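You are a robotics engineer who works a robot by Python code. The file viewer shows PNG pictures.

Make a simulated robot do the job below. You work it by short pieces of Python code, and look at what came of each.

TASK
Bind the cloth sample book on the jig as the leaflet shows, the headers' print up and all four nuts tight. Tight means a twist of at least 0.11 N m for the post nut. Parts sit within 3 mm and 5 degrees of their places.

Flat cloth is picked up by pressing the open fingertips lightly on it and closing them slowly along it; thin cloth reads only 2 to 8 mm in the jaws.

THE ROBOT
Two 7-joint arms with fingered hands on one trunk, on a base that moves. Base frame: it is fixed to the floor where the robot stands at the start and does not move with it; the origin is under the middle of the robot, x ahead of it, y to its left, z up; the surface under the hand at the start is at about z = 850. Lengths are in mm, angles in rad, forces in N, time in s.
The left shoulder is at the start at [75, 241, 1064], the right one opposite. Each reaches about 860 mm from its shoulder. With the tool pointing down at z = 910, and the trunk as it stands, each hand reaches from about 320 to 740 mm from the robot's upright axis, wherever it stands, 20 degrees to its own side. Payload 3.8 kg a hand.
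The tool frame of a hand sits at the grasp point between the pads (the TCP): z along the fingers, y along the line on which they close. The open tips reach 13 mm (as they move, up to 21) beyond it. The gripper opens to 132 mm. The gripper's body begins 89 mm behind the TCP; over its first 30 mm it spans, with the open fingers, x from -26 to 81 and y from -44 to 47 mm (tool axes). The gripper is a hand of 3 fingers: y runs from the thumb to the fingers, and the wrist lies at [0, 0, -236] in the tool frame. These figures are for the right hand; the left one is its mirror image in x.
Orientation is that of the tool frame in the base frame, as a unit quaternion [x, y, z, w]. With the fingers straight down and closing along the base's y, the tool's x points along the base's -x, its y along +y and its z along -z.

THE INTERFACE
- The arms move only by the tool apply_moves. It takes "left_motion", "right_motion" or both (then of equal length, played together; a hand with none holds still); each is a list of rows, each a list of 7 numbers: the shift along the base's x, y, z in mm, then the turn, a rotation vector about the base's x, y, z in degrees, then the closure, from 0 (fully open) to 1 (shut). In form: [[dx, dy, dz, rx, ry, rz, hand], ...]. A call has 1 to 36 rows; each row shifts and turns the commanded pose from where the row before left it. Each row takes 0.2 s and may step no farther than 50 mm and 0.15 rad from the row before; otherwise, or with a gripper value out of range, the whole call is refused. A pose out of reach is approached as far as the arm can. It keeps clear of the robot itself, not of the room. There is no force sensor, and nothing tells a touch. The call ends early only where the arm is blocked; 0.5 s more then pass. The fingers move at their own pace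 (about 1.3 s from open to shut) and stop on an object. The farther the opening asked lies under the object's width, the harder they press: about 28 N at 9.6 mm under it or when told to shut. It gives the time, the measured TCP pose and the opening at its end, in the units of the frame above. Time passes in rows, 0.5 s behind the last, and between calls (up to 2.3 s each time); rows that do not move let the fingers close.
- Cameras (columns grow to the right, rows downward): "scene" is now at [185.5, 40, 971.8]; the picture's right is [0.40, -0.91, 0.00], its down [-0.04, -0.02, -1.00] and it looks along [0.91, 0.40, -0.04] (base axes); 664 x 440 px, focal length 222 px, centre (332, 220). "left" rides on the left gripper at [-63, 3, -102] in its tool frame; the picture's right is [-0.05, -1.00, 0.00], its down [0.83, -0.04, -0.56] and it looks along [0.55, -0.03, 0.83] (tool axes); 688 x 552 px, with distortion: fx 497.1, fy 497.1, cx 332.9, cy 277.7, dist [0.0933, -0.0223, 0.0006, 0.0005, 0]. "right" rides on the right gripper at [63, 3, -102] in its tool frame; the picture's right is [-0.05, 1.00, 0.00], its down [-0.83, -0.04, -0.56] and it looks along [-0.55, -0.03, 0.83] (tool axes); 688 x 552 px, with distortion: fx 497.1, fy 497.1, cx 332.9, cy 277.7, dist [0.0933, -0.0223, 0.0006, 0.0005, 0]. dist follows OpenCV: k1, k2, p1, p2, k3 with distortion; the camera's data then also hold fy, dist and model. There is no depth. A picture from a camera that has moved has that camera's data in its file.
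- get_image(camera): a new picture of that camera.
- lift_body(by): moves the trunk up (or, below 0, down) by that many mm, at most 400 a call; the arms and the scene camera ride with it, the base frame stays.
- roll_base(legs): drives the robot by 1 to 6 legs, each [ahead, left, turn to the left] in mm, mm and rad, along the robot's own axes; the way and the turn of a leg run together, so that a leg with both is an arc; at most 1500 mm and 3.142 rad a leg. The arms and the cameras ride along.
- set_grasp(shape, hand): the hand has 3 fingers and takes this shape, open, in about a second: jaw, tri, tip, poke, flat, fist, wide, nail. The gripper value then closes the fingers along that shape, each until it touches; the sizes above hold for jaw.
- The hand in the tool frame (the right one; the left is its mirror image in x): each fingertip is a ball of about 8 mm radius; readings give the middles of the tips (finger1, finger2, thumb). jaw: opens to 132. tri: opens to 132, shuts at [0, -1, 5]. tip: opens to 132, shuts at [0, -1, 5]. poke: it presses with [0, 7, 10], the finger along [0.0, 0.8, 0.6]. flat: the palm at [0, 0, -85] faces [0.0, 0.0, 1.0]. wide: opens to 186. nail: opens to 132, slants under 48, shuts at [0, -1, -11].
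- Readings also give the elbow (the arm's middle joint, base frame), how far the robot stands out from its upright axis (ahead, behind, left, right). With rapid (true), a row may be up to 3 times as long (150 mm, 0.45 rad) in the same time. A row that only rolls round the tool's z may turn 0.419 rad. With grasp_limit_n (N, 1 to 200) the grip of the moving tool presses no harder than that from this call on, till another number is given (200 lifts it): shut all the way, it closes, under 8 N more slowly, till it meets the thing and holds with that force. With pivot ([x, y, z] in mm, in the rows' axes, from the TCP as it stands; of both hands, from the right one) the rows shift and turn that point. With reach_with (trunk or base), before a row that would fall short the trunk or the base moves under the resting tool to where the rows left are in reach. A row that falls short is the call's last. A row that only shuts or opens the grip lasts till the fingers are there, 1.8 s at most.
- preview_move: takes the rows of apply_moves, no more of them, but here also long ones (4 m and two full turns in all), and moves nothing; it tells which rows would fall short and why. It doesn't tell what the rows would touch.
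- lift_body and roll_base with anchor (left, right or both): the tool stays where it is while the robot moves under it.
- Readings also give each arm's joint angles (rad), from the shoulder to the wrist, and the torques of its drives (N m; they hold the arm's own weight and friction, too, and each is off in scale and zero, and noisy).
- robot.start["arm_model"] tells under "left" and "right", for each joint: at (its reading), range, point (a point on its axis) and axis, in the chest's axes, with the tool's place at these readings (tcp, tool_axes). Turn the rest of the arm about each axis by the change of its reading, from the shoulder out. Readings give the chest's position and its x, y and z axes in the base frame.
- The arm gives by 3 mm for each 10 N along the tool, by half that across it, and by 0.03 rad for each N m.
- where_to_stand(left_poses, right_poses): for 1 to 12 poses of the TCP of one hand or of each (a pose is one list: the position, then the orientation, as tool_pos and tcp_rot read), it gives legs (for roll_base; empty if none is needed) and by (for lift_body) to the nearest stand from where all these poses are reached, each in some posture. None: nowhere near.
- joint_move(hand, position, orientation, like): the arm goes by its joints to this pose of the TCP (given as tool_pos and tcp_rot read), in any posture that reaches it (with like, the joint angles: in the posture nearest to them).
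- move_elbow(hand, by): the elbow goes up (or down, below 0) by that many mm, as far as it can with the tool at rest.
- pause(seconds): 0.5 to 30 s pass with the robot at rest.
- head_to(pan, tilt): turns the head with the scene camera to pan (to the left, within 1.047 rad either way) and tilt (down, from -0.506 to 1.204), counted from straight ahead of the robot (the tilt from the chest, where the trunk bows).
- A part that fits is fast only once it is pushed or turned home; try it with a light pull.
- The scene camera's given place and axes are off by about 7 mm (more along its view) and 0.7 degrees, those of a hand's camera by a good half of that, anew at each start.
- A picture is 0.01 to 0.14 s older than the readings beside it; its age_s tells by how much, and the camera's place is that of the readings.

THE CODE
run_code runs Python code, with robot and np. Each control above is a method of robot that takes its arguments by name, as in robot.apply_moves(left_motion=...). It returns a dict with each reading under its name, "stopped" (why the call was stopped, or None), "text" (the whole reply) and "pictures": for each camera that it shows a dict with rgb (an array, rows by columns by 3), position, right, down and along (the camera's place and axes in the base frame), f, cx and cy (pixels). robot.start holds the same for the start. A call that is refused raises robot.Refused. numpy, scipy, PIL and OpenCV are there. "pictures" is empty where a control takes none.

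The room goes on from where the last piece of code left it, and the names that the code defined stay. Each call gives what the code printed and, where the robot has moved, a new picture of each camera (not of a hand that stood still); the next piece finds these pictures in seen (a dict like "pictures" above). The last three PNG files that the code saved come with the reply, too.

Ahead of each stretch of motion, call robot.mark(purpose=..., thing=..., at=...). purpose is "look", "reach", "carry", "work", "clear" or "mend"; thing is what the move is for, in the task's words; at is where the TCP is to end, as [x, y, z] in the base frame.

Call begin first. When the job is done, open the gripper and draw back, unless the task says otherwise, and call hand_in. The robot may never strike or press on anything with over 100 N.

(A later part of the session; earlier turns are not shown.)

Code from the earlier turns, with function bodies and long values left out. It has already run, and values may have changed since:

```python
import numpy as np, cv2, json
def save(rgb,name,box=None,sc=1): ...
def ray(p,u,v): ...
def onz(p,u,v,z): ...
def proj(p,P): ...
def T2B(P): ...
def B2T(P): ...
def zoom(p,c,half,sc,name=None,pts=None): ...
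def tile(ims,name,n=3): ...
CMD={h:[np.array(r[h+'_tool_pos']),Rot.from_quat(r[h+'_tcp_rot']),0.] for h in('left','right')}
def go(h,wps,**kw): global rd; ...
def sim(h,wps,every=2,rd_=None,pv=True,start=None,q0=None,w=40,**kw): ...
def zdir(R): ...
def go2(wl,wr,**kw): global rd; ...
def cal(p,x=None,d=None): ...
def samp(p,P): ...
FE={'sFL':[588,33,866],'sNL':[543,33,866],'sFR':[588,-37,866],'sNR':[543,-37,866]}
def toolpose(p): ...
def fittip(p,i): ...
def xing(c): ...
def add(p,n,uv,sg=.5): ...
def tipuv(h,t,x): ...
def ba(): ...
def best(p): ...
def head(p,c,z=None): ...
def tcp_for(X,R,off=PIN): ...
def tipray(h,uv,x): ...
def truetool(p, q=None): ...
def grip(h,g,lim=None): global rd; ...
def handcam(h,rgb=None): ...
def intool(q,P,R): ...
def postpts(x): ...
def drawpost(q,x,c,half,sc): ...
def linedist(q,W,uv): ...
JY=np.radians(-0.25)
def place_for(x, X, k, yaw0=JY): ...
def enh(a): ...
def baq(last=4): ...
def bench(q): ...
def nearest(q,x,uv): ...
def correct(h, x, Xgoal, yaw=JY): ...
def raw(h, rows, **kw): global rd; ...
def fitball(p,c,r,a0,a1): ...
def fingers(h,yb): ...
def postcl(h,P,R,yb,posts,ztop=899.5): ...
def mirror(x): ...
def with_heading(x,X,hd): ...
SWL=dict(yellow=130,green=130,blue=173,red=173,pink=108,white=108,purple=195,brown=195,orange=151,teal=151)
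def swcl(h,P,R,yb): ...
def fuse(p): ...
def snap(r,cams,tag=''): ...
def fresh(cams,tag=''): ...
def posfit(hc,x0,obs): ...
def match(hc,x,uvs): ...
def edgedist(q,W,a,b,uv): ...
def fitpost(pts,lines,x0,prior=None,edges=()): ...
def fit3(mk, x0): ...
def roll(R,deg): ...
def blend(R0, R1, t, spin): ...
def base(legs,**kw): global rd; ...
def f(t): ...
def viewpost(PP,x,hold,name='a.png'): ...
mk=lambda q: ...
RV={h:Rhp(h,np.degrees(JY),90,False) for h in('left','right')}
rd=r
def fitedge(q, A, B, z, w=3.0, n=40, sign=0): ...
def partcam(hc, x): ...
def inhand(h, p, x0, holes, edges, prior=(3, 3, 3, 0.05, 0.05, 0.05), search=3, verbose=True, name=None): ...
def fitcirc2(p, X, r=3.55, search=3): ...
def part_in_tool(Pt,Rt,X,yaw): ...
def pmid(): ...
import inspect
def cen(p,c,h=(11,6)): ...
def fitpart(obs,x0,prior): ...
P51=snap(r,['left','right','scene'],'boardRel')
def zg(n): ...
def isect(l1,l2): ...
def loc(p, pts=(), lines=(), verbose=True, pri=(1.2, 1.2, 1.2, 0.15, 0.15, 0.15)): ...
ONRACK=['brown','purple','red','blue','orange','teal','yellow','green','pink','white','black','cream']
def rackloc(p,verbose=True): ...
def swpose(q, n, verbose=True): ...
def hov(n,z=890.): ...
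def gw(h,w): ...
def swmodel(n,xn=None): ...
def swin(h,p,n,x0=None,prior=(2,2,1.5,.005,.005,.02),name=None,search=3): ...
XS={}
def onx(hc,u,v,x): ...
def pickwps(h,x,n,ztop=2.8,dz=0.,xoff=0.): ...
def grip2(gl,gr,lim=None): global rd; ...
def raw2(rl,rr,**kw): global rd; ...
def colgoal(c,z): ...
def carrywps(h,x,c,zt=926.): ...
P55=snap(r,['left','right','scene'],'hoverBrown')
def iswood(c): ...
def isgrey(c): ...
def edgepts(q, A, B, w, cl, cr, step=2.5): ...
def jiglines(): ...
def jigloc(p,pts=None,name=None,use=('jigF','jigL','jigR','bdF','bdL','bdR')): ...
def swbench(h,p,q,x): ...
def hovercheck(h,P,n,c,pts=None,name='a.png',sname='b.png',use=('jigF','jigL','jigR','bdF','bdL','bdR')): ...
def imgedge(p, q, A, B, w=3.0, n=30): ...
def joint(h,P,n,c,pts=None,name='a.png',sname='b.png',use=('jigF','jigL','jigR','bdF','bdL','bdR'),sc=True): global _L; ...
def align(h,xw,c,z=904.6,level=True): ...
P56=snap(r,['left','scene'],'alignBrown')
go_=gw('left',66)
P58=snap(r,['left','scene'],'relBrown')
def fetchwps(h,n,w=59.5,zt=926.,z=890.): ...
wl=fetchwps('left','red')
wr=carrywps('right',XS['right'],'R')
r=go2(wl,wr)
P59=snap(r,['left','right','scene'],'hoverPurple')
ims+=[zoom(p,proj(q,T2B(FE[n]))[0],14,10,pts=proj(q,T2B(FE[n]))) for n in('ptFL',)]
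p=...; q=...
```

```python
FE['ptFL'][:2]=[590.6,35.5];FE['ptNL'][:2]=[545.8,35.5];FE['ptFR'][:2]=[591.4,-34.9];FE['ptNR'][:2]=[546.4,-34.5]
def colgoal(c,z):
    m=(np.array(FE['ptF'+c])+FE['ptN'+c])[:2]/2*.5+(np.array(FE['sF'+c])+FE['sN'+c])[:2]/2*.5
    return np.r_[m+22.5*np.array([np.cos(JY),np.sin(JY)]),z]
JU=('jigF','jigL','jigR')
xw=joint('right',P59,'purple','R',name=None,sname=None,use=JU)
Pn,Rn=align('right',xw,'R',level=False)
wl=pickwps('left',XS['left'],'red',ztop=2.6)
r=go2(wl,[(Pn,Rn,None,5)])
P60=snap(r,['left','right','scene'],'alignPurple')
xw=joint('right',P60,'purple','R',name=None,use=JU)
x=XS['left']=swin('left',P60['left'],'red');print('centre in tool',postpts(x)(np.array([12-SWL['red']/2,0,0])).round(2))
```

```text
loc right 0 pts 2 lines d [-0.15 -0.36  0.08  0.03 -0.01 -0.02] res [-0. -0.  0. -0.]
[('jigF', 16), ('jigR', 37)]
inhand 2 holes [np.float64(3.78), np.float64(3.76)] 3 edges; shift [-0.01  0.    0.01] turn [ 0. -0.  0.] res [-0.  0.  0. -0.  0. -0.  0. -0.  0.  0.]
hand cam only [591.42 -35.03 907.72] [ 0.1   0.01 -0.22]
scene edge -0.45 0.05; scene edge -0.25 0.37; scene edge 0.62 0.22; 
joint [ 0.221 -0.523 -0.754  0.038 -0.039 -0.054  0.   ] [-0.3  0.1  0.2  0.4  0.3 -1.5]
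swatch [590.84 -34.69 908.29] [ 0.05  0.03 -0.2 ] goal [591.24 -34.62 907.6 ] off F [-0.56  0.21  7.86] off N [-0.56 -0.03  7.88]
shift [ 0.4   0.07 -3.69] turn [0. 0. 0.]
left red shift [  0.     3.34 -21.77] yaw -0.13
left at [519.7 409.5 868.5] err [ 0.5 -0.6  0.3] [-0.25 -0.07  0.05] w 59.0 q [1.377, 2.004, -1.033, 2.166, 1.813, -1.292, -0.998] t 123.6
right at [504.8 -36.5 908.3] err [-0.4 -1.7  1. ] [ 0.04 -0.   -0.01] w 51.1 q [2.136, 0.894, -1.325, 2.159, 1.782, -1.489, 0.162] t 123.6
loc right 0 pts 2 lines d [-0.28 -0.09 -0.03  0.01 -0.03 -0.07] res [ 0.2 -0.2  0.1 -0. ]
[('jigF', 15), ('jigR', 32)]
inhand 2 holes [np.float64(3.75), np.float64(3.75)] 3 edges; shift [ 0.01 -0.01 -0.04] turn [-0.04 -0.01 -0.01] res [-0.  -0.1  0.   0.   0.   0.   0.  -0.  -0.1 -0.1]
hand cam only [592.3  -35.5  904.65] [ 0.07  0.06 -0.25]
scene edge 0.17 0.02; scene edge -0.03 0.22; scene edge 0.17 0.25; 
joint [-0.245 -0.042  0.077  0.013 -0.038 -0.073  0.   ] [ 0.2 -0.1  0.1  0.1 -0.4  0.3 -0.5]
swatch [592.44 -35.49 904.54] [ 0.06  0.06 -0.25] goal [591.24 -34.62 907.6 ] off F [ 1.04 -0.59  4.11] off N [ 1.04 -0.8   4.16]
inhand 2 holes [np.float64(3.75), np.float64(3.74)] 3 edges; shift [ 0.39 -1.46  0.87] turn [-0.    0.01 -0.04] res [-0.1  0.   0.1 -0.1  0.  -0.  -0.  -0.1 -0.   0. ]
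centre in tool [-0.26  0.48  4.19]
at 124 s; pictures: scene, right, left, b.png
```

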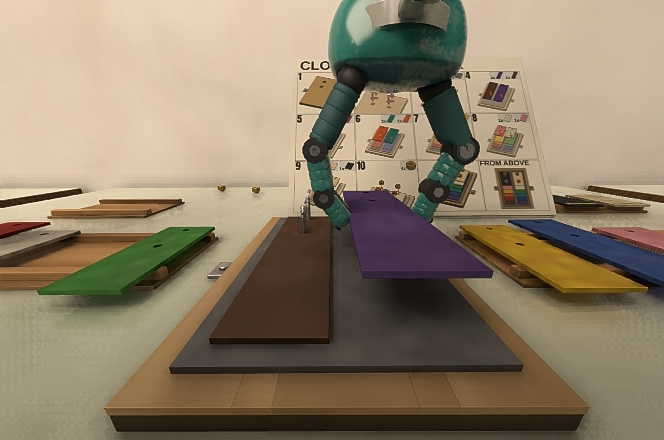

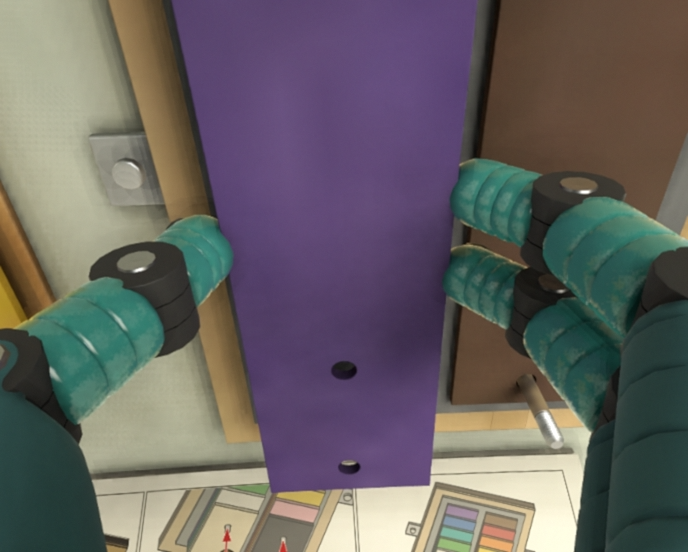

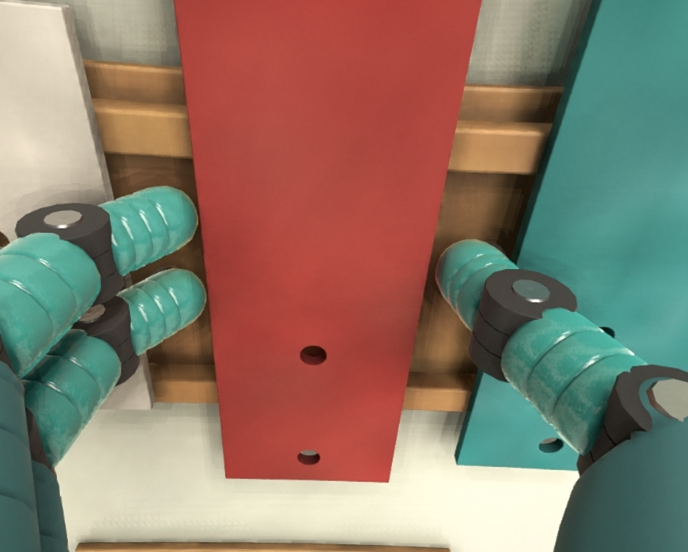

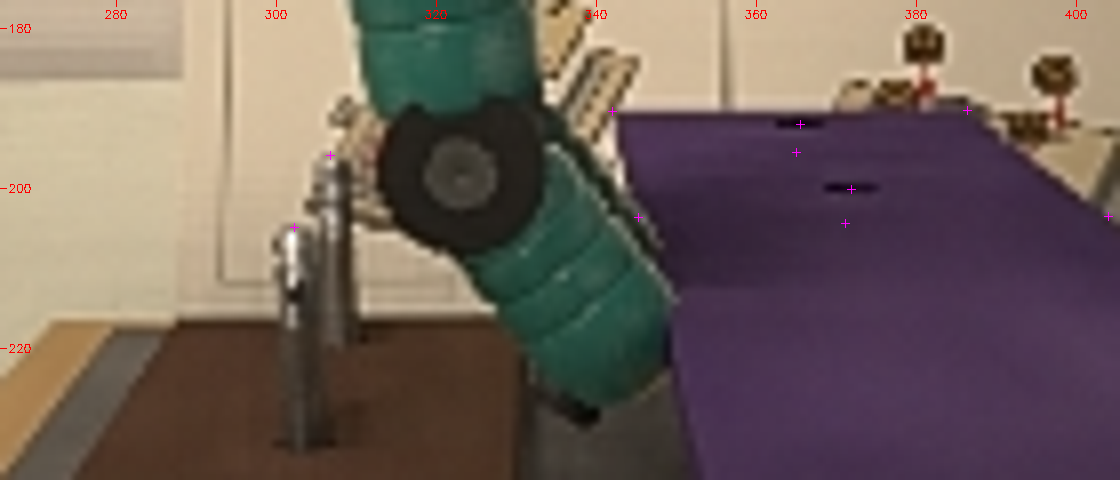

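```python
SREF=P59['scene']
_ref=P51['scene'];_qr=bench(best(_ref))
def onleaf(q,u,v):
    d=ray(q,u,v);n=np.array([269.,0,-175.]);return q['position']+d*((np.array([657,0,852.])-q['position'])@n)/(d@n)
SP=[(_ref,(108,411),onz(_qr,108,411,863.66)),(_ref,(587,409),onz(_qr,587,409,863.66)),(_ref,(215,272),onz(_qr,215,272,853)),(_ref,(463,271),onz(_qr,463,271,853)),(_ref,(279,219),onz(_qr,279,219,863.66)),(_ref,(403,219),onz(_qr,403,219,863.66))]
for uv in[(298,207),(320,182),(360,207),(385,192),(513,200),(545,208),(505,140),(495,95),(320,140),(440,65)]: SP.append((_ref,uv,onleaf(_qr,*uv)))
for uv in[(55,213),(178,203)]: SP.append((_ref,uv,onz(_qr,*uv,855)))
def sceneloc(p,verbose=True):
    q=bench(cal(p));pts=[];g=cv2.cvtColor(p['rgb'],cv2.COLOR_RGB2GRAY).astype(np.float32)
    for ref,uv,X in SP:
        g0=cv2.cvtColor(ref['rgb'],cv2.COLOR_RGB2GRAY).astype(np.float32);c=proj(q,X)[0];hs=6
        T=cv2.resize(cv2.getRectSubPix(g0,(2*hs+1,)*2,tuple(map(float,uv))),None,fx=8,fy=8,interpolation=cv2.INTER_CUBIC);I=cv2.resize(cv2.getRectSubPix(g,(2*hs+11,)*2,tuple(map(float,c))),None,fx=8,fy=8,interpolation=cv2.INTER_CUBIC)
        S=cv2.matchTemplate(I,T,cv2.TM_CCOEFF_NORMED);_,m,_,l=cv2.minMaxLoc(S)
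        if m>.9 and 0<min(l) and max(l)<80: pts.append((X,c+np.array(l)/8-5,.25 if X[0]>450 else .5))
    return loc(p,pts,verbose=verbose,pri=(1.5,1.5,1.5,.1,.1,.1))
for P in(P55,P56,P59,P60): sceneloc(P['scene'])
src=inspect.getsource(joint).replace("qs=bench(cal(ps,None,DP[P51['scene']['id']]))","qs=bench(sceneloc(ps,False))").replace("use=('jigF','jigL','jigR','bdF','bdL','bdR')","use=('jigF','jigL','jigR')")
exec(src)
xw=joint('right',P59,'purple','R',name=None,sname=None)
xw=joint('right',P60,'purple','R',name=None)
```

```text
loc scene 12 pts 0 lines d [-0.13  0.08  0.25 -0.01  0.02  0.01] res [-0.1  0.1 -0.4  0.   0.3 -0.5  0.2  0.  -0.1  1.   0.1 -0.   0.2 -0.1
  0.1  0.3  0.3 -0.1 -0.  -0.3 -0.4 -0.2  0.3  0.2]
loc scene 12 pts 0 lines d [-0.1   0.12  0.25 -0.    0.01  0.01] res [-0.  -0.1 -0.2  0.1  0.1  0.  -0.   0.   0.1  0.   0.3  0.   0.1 -0.1
 -0.1  0.2  0.1 -0.1 -0.2 -0.3 -0.2 -0.1  0.2  0.3]
loc scene 11 pts 0 lines d [-0.07  0.15  0.28 -0.01  0.02  0.  ] res [-0.4  0.1 -0.2  0.3 -0.2  0.1  2.2 -0.5  0.8 -0.5 -0.2 -0.1 -0.1 -0.1
 -0.2 -0.2 -0.3  0.3  0.2  0.1 -0.1  0.1]
loc scene 8 pts 0 lines d [-0.06  0.22  0.37  0.    0.01  0.02] res [-0.3  0.2 -0.4  0.1  1.7  0.   0.1 -0.3  0.2 -0.3 -0.3  0.5 -0.5 -0.1
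  0.8 -0.2]
loc right 0 pts 2 lines d [-0.15 -0.36  0.08  0.03 -0.01 -0.02] res [-0. -0.  0. -0.]
[('jigF', 16), ('jigR', 37)]
inhand 2 holes [np.float64(3.78), np.float64(3.76)] 3 edges; shift [0.03 0.01 0.02] turn [0.02 0.03 0.  ] res [-0.  0.  0. -0.  0. -0.  0. -0.  0.  0.]
hand cam only [591.39 -35.03 907.75] [ 0.08  0.02 -0.22]
scene edge -0.5 0.05; scene edge -0.25 0.4; scene edge 0.65 0.22; 
joint [ 0.243 -0.543 -0.837  0.039 -0.04  -0.055  0.   ] [-0.3  0.1  0.2  0.4  0.3 -1.6]
swatch [590.73 -34.67 908.37] [ 0.03  0.04 -0.21] goal [591.24 -34.62 907.6 ] off F [-0.67  0.23  7.94] off N [-0.67 -0.01  7.97]
loc right 0 pts 2 lines d [-0.28 -0.09 -0.03  0.01 -0.03 -0.07] res [ 0.2 -0.2  0.1 -0. ]
[('jigF', 15), ('jigR', 32)]
inhand 2 holes [np.float64(3.75), np.float64(3.75)] 3 edges; shift [-0.   -0.01 -0.03] turn [-0.03 -0.02 -0.  ] res [-0.  -0.1  0.   0.  -0.  -0.  -0.  -0.  -0.1 -0.1]
hand cam only [592.28 -35.5  904.67] [ 0.06  0.06 -0.24]
scene edge 0.15 0.05; scene edge 0.02 0.22; scene edge 0.25 0.25; 
joint [-0.214 -0.044  0.053  0.014 -0.041 -0.077  0.001] [ 0.1 -0.1  0.2  0.1 -0.3  0.2 -0.7]
swatch [592.43 -35.46 904.56] [ 0.04  0.07 -0.24] goal [591.24 -34.62 907.6 ] off F [ 1.03 -0.56  4.13] off N [ 1.03 -0.77  4.18]
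at 124 s; pictures: b.png
```

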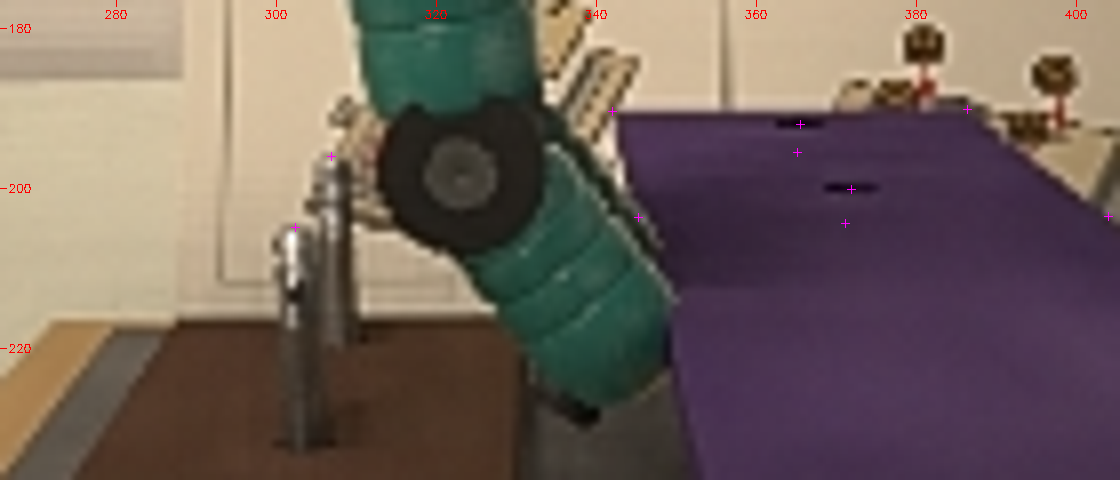

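```python
src=src.replace('/.35])','/.5])');exec(src)
gl=CMD['left'][2]
r=raw2([[0,-.3,-.6,0,0,0,gl],[0,0,0,0,0,0,1],[0,0,0,0,0,0,1]],[[-1.1,.9,-.5,0,0,0,1],[0,0,-3.5,0,0,0,1],[0,0,-5,0,0,0,1]],grasp_limit_n=10)
P61=snap(r,['left','right','scene'],'inPurple')
save(P61['right']['rgb'],'a.png',(230,320,470,520),4)
x0=XS['left'].copy();x=XS['left']=swin('left',P61['left'],'red',x0,prior=(3,3,3,.05,.05,.05));print('centre in tool',postpts(x)(np.array([12-SWL['red']/2,0,0])).round(2),rd['left_fingertips'])
```

```text
left at [519.9 409.5 868.3] err [ 0.7 -0.3  0.7] [-0.25 -0.07  0.05] w 51.4 q [1.377, 2.004, -1.033, 2.166, 1.813, -1.292, -0.998] t 124.6
right at [504.1 -34.7 900. ] err [ 0.1 -0.8  1.7] [ 0.04 -0.   -0.01] w 51.1 q [2.122, 0.887, -1.335, 2.166, 1.759, -1.48, 0.173] t 124.6
inhand 2 holes [np.float64(3.75), np.float64(3.74)] 3 edges; shift [ 0.04 -0.77 -0.99] turn [ 0.09 -0.11  0.04] res [-0.  -0.1 -0.   0.   0.  -0.  -0.   0.  -0.  -0. ]
centre in tool [-0.22 -0.24  3.35] [[-12.4, 34.2, 5.4], [12.0, 34.3, 4.8], [-0.1, -35.5, 4.0]]
at 125 s; pictures: scene, right, left, a.png
```

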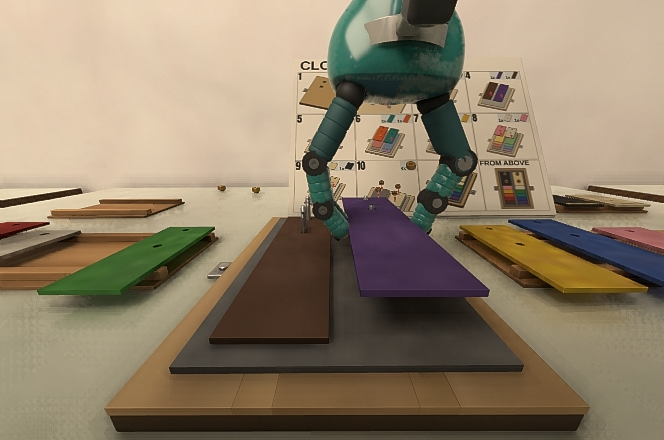

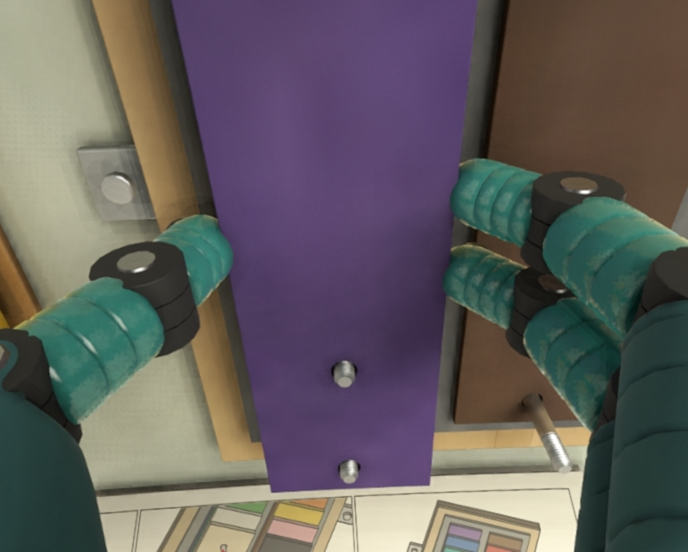

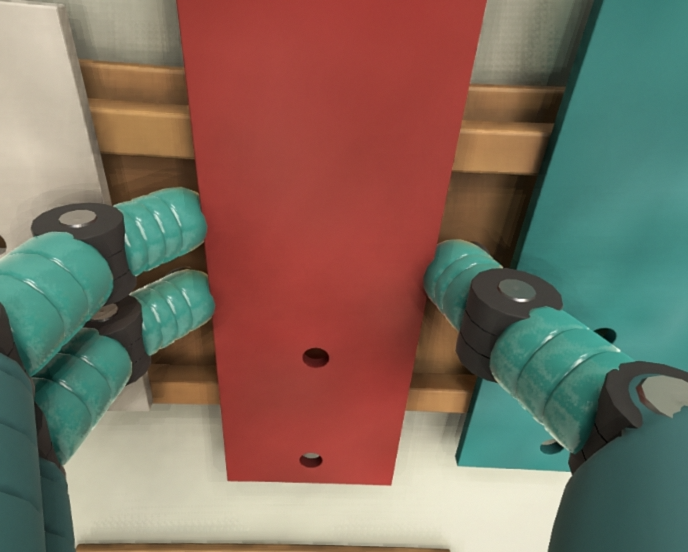

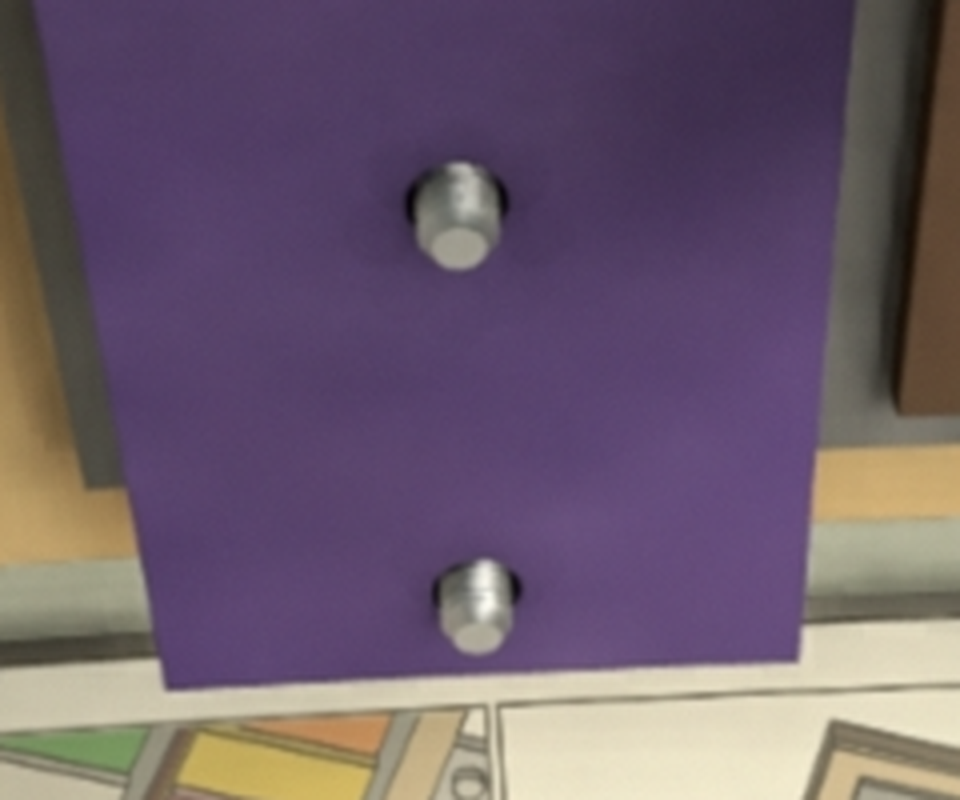

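```python
def setdown(h,ztcp,lat=(0,0),lift=True,w=64):
    # h lowers and lets go; the other hand lifts its part meanwhile
    o='left' if h=='right' else 'right';dz=ztcp-B2T(CMD[h][0])[2];g=gw(h,w);go_=CMD[o][2]
    A=[[lat[0],lat[1],dz*.35,0,0,0,1],[0,0,dz*.4,0,0,0,1],[0,0,dz*.25,0,0,0,1],[0,0,0,0,0,0,g]]
    if not lift: return raw(h,A)
    B=[[0,0,2,0,0,0,go_],[0,0,5,0,0,0,go_],[0,0,5,0,0,0,go_],[0,0,0,0,0,0,go_]]
    return raw2(A,B) if h=='left' else raw2(B,A)
r=setdown('right',885.8)
P62=snap(r,['left','right','scene'],'relPurple');ONRACK.remove('red')
x=XS['left']=swin('left',P62['left'],'red',XS['left'],prior=(3,3,3,.05,.05,.05));print(x[:3].round(2))
assert abs(x[2]-3.3)<2 and rd['left_grip_width']>48
wl=carrywps('left',XS['left'],'L');wr=fetchwps('right','blue')
robot.mark(purpose='carry',thing='red swatch (the right hand reaches for the blue one)',at=T2B(wl[-1][0]).tolist())
r=go2(wl,wr)
P63=snap(r,['left','right','scene'],'hoverRed')
xw=joint('left',P63,'red','L',name=None)
XS['right']=swin('right',P63['right'],'blue');save(P62['right']['rgb'],'a.png')
```

```text
left at [520.  407.3 879.7] err [ 0.8 -2.5  0.1] [-0.25 -0.07  0.19] w 51.0 q [1.391, 2.014, -1.014, 2.162, 1.836, -1.319, -1.005] t 126.3
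right at [504.7 -35.3 888.1] err [ 0.7 -1.4  2.3] [ 0.04 -0.   -0.01] w 63.3 q [2.1, 0.878, -1.351, 2.171, 1.728, -1.466, 0.18] t 126.3
inhand 2 holes [np.float64(3.75), np.float64(3.76)] 3 edges; shift [-0.06  0.12  0.18] turn [ 0.18  0.05 -0.  ] res [-0.2 -0.1  0.1  0.1  0.4 -0.1 -0.1  0.1  0.1 -0. ]
[7.422e+01 2.000e-02 3.360e+00]
left at [517.4  33.7 912.1] err [ 0.7 -2.   1. ] [-0.16  0.4  -0.06] w 50.8 q [1.955, 0.831, -1.098, 2.107, 1.719, -1.7, 0.155] t 129.4
right at [ 516.2 -255.7  890.7] err [-1.4 -2.7  0.7] [-0.05 -0.22 -0.06] w 59.3 q [1.897, 1.623, -1.286, 2.346, 1.772, -1.463, -0.41] t 129.4
loc left 0 pts 2 lines d [-0.79 -0.42  0.29 -0.02  0.03 -0.14] res [ 0.  -0.   0.5 -0.7]
[('jigF', 18), ('jigL', 37)]
inhand 2 holes [np.float64(3.71), np.float64(3.74)] 3 edges; shift [ 0.15  0.06 -0.01] turn [-0.05  0.02  0.02] res [-0.4 -0.6  0.   0.2  0.6 -0.1 -0.   0.1 -0.2 -0.4]
hand cam only [591.55  33.37 908.  ] [-0.14  0.36 -0.22]
scene edge -0.3 0.05; scene edge 0.2 0.05; scene edge 0.4 0.0; 
joint [-0.722 -0.478  0.106 -0.026  0.011 -0.151 -0.001] [-0.1  0.   0.3 -0.9  0.4 -0.1 -0.9]
swatch [591.3   33.39 908.2 ] [-0.16  0.35 -0.21] goal [590.99  35.47 907.6 ] off F [ 0.7  -2.11  7.77] off N [ 0.5  -1.94  8.05]
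inhand 2 holes [np.float64(3.74), np.float64(3.73)] 3 edges; shift [-0.22  0.69 -0.2 ] turn [-0.03 -0.15  0.  ] res [-0.4 -0.1  0.1  0.2  0.5  0.  -0.  -0.1  0.1  0.1]
at 129 s; pictures: scene, right, left, b.png, a.png
```

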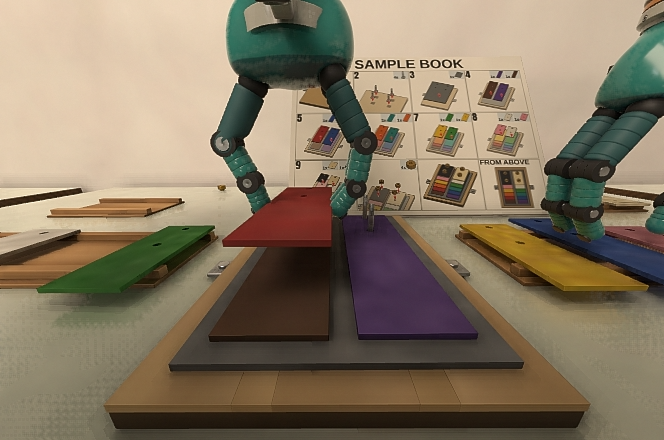

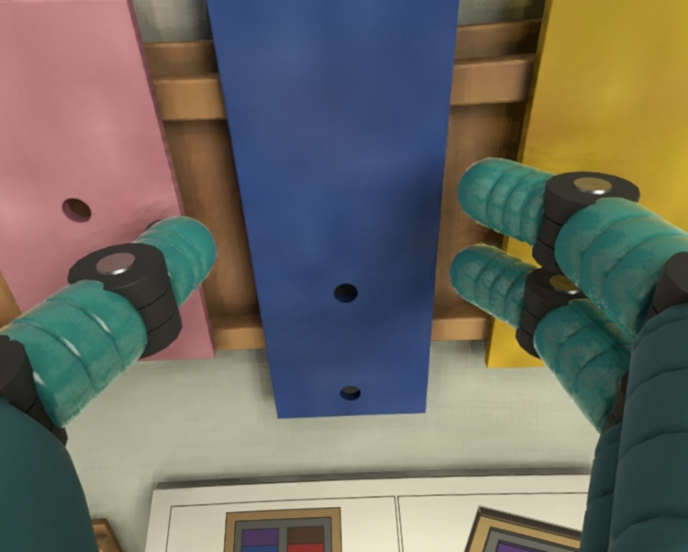

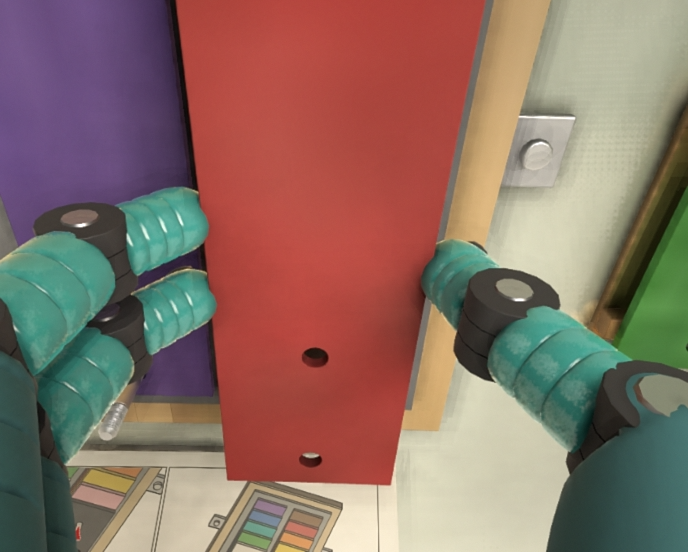

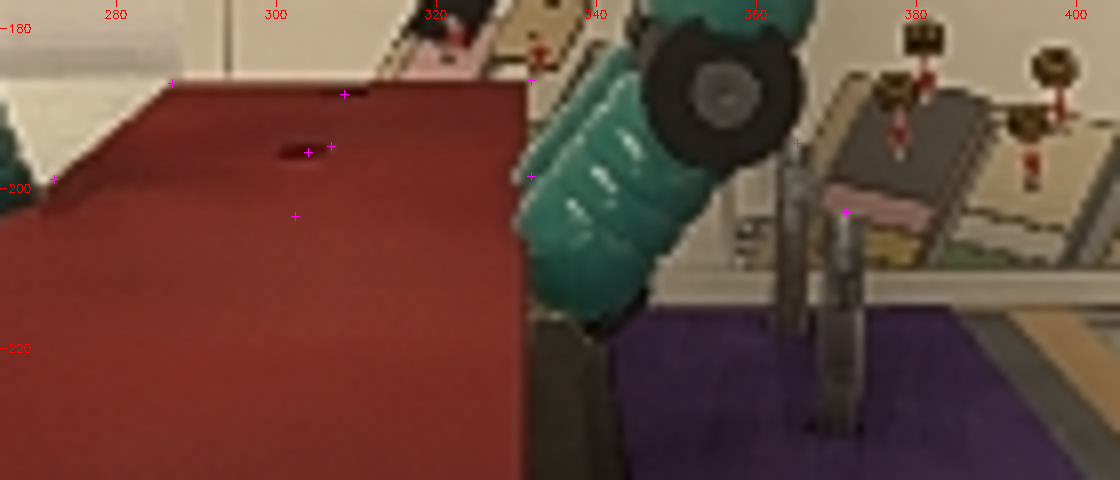

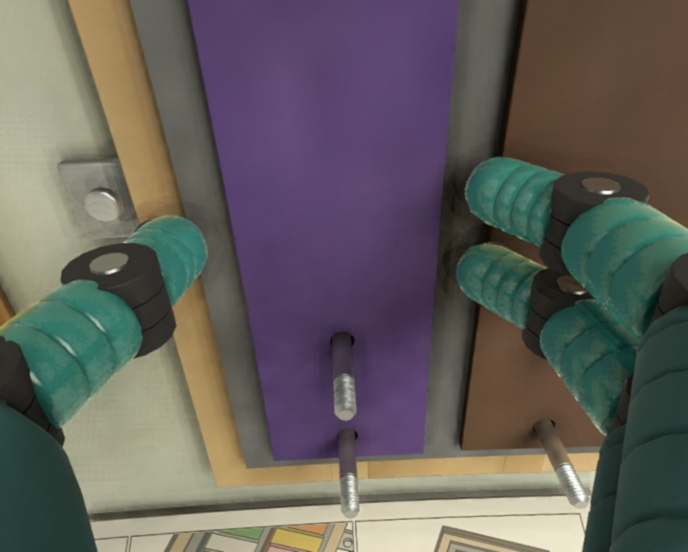

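```python
def other(h): return 'left' if h=='right' else 'right'
def cen_(h,n,x=None): return postpts(XS[h] if x is None else x)(np.array([12-SWL[n]/2,0,0])).round(2)
def step_align(h,n,c,xw,nf=None,bias=(0,0,0),level=False,ztop=2.3):
    o=other(h);Pn,Rn=align(h,xw,c,level=level);w=[(Pn+bias,Rn,None,5)]
    if nf:
        wf=pickwps(o,XS[o],nf,ztop=ztop);r=go2(w,wf) if h=='left' else go2(wf,w)
    else: r=go(h,w)
    P=snap(r,['scene',h]+([o] if nf else []),'align'+n);xw=joint(h,P,n,c,name=None)
    if nf: XS[o]=swin(o,P[o],nf);print(nf,'centre in tool',cen_(o,nf))
    return P,xw
def step_in(h,n,c,xw,nf=None,bias=(0,0),dzf=0.):
    o=other(h);d=colgoal(c,0)[:2]-xw[:2]+bias;dz=895.4-xw[2];print('corr',d.round(2))
    A=[[d[0],d[1],-.5,0,0,0,1],[0,0,(dz+.5)*.42,0,0,0,1],[0,0,(dz+.5)*.58,0,0,0,1]]
    if nf:
        B=[[0,0,dzf,0,0,0,CMD[o][2] if dzf else 1],[0,0,0,0,0,0,1],[0,0,0,0,0,0,1]]
        r=raw2(A,B,grasp_limit_n=10) if h=='left' else raw2(B,A,grasp_limit_n=10)
    else: r=raw(h,A)
    P=snap(r,['scene',h]+([o] if nf else []),'in'+n)
    c_=proj(handcam(h),postpts(XS[h])(np.array([-25.,0,0])))[0];zoom(P[h],c_,(110,110),4,'a.png')
    if nf: XS[o]=swin(o,P[o],nf,XS[o],prior=(3,3,3,.05,.05,.05));print(nf,'centre in tool',cen_(o,nf),rd[o+'_fingertips'])
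    return P
P64,xw=step_align('left','red','L',xw,'blue',bias=(0,-.4,0))
```

```text
shift [-0.31  2.08 -3.6 ] turn [0. 0. 0.]
right blue shift [  0.06   1.75 -22.86] yaw 0.08
left at [517.2  35.9 907.5] err [ 0.7 -1.4  0. ] [-0.16  0.4  -0.06] w 50.8 q [1.944, 0.834, -1.101, 2.114, 1.709, -1.695, 0.154] t 130.6
right at [ 518.6 -252.2  868.2] err [ 1.  -0.9  1.1] [-0.02 -0.11 -0.06] w 59.2 q [1.85, 1.599, -1.307, 2.353, 1.71, -1.424, -0.389] t 130.6
loc left 0 pts 2 lines d [-1.07 -0.14  0.24 -0.04  0.01 -0.07] res [-0.1  0.1  0.4 -0.5]
[('jigF', 13), ('jigL', 37)]
inhand 2 holes [np.float64(3.76), np.float64(3.74)] 3 edges; shift [0.01 0.01 0.04] turn [ 0.01  0.01 -0.01] res [-0.3 -0.2  0.1  0.1  0.4 -0.1 -0.   0.1  0.  -0.1]
hand cam only [591.34  34.87 903.75] [-0.16  0.25 -0.23]
scene edge 0.05 0.1; scene edge 0.22 0.02; scene edge 0.2 0.05; 
joint [-0.997 -0.132  0.28  -0.035  0.006 -0.077 -0.   ] [-0.1  0.2  0.2 -0.7 -0.1 -0.4 -0.4]
swatch [591.31  34.92 903.76] [-0.18  0.25 -0.23] goal [590.99  35.47 907.6 ] off F [ 0.71 -0.58  3.33] off N [ 0.51 -0.4   3.53]
inhand 2 holes [np.float64(3.77), np.float64(3.72)] 3 edges; shift [-0.4   0.45  1.31] turn [-0.01 -0.12  0.15] res [-0.4 -0.1  0.3  0.1  0.3  0.  -0.1 -0.2 -0.   0. ]
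blue centre in tool [ 0.58 -0.68  3.82]
at 131 s; pictures: scene, right, left, b.png
```

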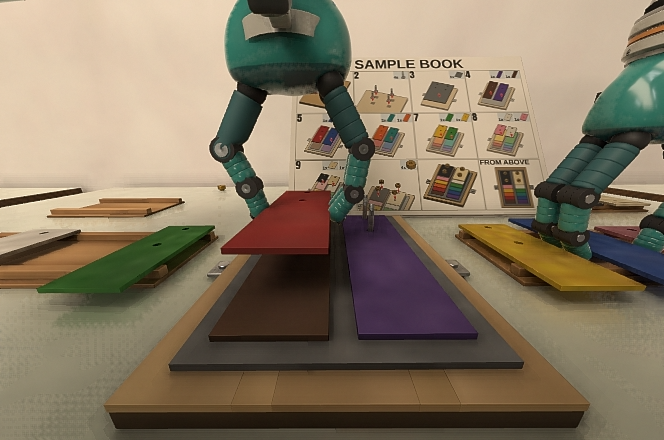

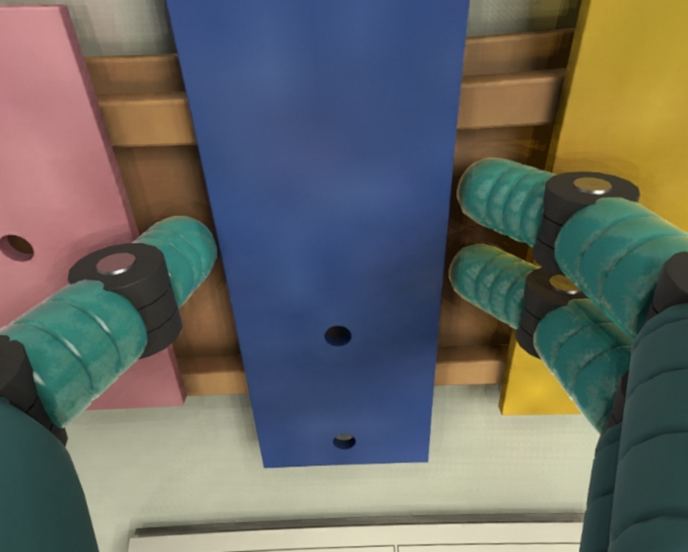

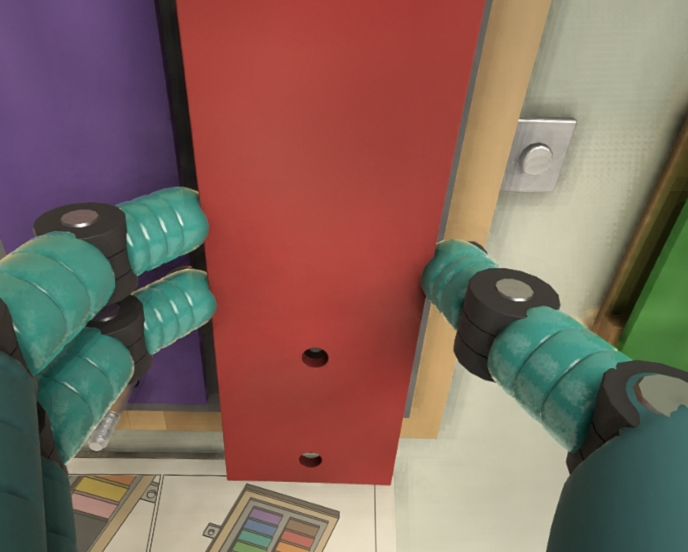

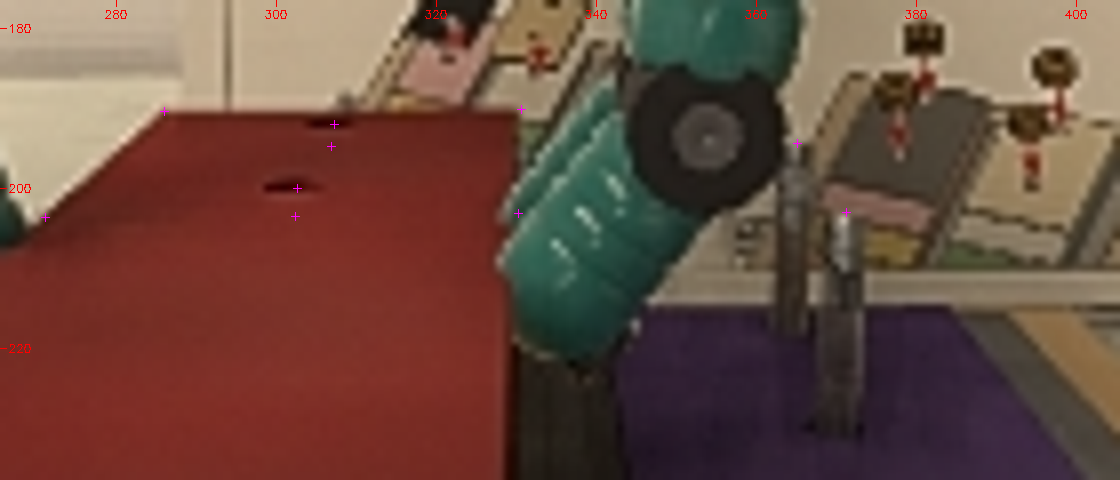

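```python
P65=step_in('left','red','L',xw,'blue',bias=(.2,-.35),dzf=-.6)
```

```text
corr [-0.12  0.2 ]
left at [515.8  35.1 899.2] err [-0.6 -2.4  0.1] [-0.16  0.4  -0.06] w 50.8 q [1.93, 0.831, -1.114, 2.121, 1.689, -1.686, 0.157] t 131.7
right at [ 518.6 -251.7  868. ] err [ 1.  -0.5  1.5] [ 0.18 -0.27 -0.06] w 51.7 q [1.848, 1.599, -1.306, 2.353, 1.709, -1.419, -0.391] t 131.7
inhand 2 holes [np.float64(3.76), np.float64(3.74)] 3 edges; shift [ 0.04  0.74 -0.6 ] turn [-0.53  0.05 -0.04] res [-0.2 -0.   0.2  0.   0.  -0.1  0.  -0.  -0.   0. ]
blue centre in tool [0.62 0.11 3.16] [[12.4, 35.0, 4.3], [-12.3, 35.0, 4.6], [-0.5, -33.6, 4.2]]
at 132 s; pictures: scene, right, left, a.png
```

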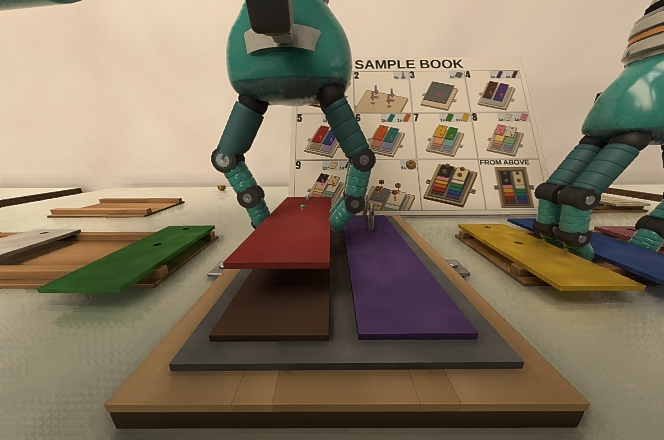

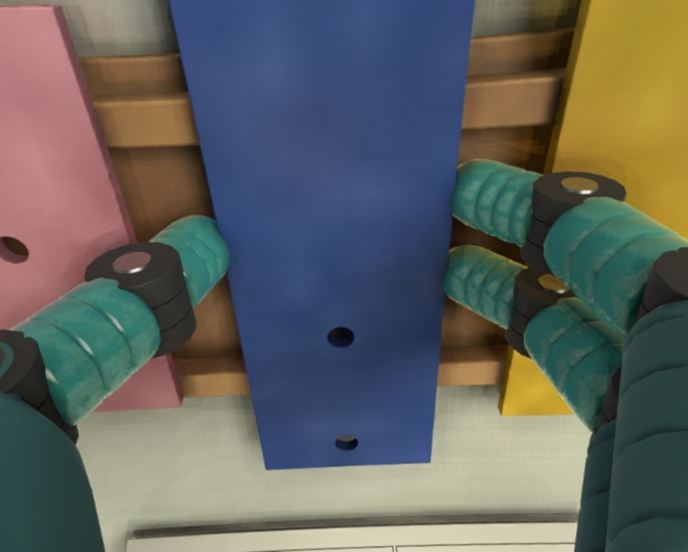

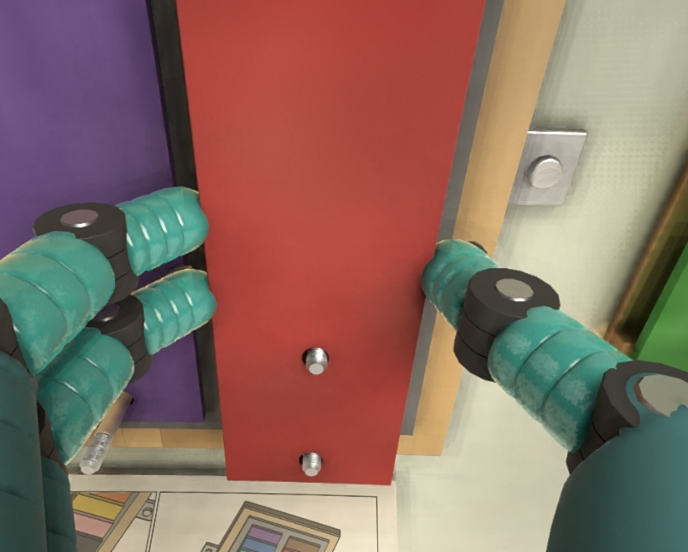

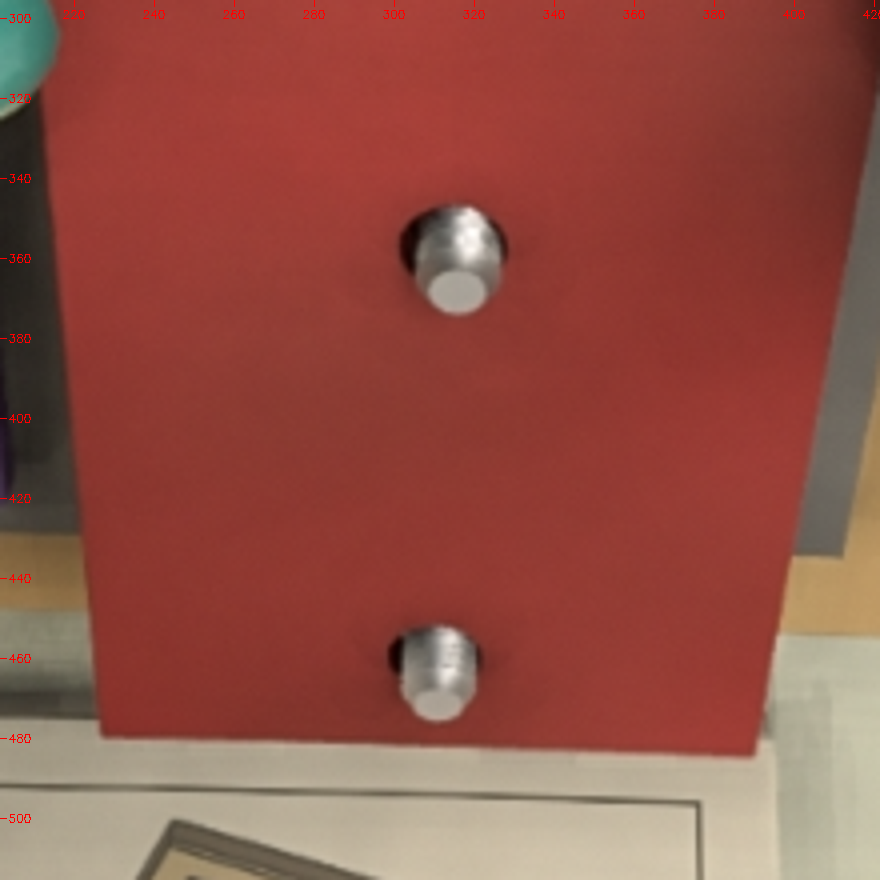

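```python
def step_swap(h,n,ztcp,nf,cf,nn,lat=(0,0),lift=True):
    # h sets n down; the other hand brings nf over column cf; h goes to nn
    o=other(h);r=setdown(h,ztcp,lat)
    Pr=snap(r,['left','right','scene'],'rel'+n);save(Pr[h]['rgb'],'a.png')
    if nf in ONRACK: ONRACK.remove(nf)
    x0=XS[o];x=XS[o]=swin(o,Pr[o],nf,x0,prior=(3,3,3,.05,.05,.05));print(x[:3].round(2))
    assert abs(x[2]-x0[2])<2 and rd[o+'_grip_width']>48
    wc=carrywps(o,x,cf);wf=fetchwps(h,nn)
    robot.mark(purpose='carry',thing='%s swatch (the %s hand reaches for the %s one)'%(nf,h,nn),at=T2B(wc[-1][0]).tolist())
    r=go2(wf,wc) if h=='left' else go2(wc,wf)
    P=snap(r,['left','right','scene'],'hover'+nf);xw=joint(o,P,nf,cf,name=None);XS[h]=swin(h,P[h],nn);print(nn,cen_(h,nn))
    return P,xw
P66,xw=step_swap('left','red',886,'blue','R','teal',lat=(0,.2))
```

```text
left at [517.1  36.  886. ] err [ 0.8 -1.8 -0. ] [-0.16  0.4  -0.06] w 63.2 q [1.908, 0.826, -1.129, 2.126, 1.656, -1.672, 0.157] t 133.4
right at [ 519.3 -252.4  879.2] err [ 1.6 -1.2  0.7] [ 0.09 -0.14 -0.06] w 50.8 q [1.868, 1.604, -1.29, 2.349, 1.738, -1.443, -0.393] t 133.4
inhand 2 holes [np.float64(3.76), np.float64(3.75)] 3 edges; shift [ 0.01 -0.14 -0.98] turn [ 0.1  -0.9  -0.02] res [-0.1 -0.1  0.1  0.   0.  -0.   0.  -0.  -0.  -0. ]
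[-7.387e+01  5.000e-02  2.250e+00]
left at [521.  480.1 891.7] err [ 1.4 -2.5  1.7] [-0.27  0.41  0.19] w 60.8 q [1.414, 2.101, -1.115, 1.986, 1.904, -1.316, -1.283] t 136.9
right at [516.7 -36.2 911. ] err [-0.8 -1.8  0.1] [ 0.21 -0.06 -0.13] w 50.8 q [2.136, 0.895, -1.321, 2.112, 1.801, -1.504, 0.113] t 136.9
loc right 0 pts 2 lines d [-1.09 -0.44 -0.07  0.03 -0.08 -0.1 ] res [ 0.3 -0.4  0.1  0.1]
[('jigF', 12), ('jigR', 39)]
inhand 2 holes [np.float64(3.77), np.float64(3.75)] 3 edges; shift [-0.03 -0.01 -0.08] turn [-0.06 -0.05 -0.01] res [ 0. -0. -0.  0. -0.  0. -0.  0. -0.  0.]
hand cam only [591.   -36.58 908.34] [ 0.24 -0.17 -0.25]
scene edge -0.1 0.0; scene edge -0.05 0.25; scene edge 0.42 0.17; 
joint [-0.952 -0.471 -0.263  0.036 -0.095 -0.119  0.   ] [ 0.2 -0.3  0.2  0.2  0.1  0.  -0.8]
swatch [590.9  -36.47 908.45] [ 0.21 -0.16 -0.25] goal [591.24 -34.62 907.6 ] off F [-0.5  -1.57  8.02] off N [-0.5  -1.78  7.89]
inhand 2 holes [np.float64(3.74), np.float64(3.73)] 3 edges; shift [ 0.73 -1.71 -0.18] turn [-0.04 -0.08 -0.04] res [-0.3 -0.2 -0.1  0.1  0.4  0.1  0.   0.  -0.   0. ]
teal [-0.59 -3.81 25.64]
at 137 s; pictures: scene, right, left, a.png, b.png
```

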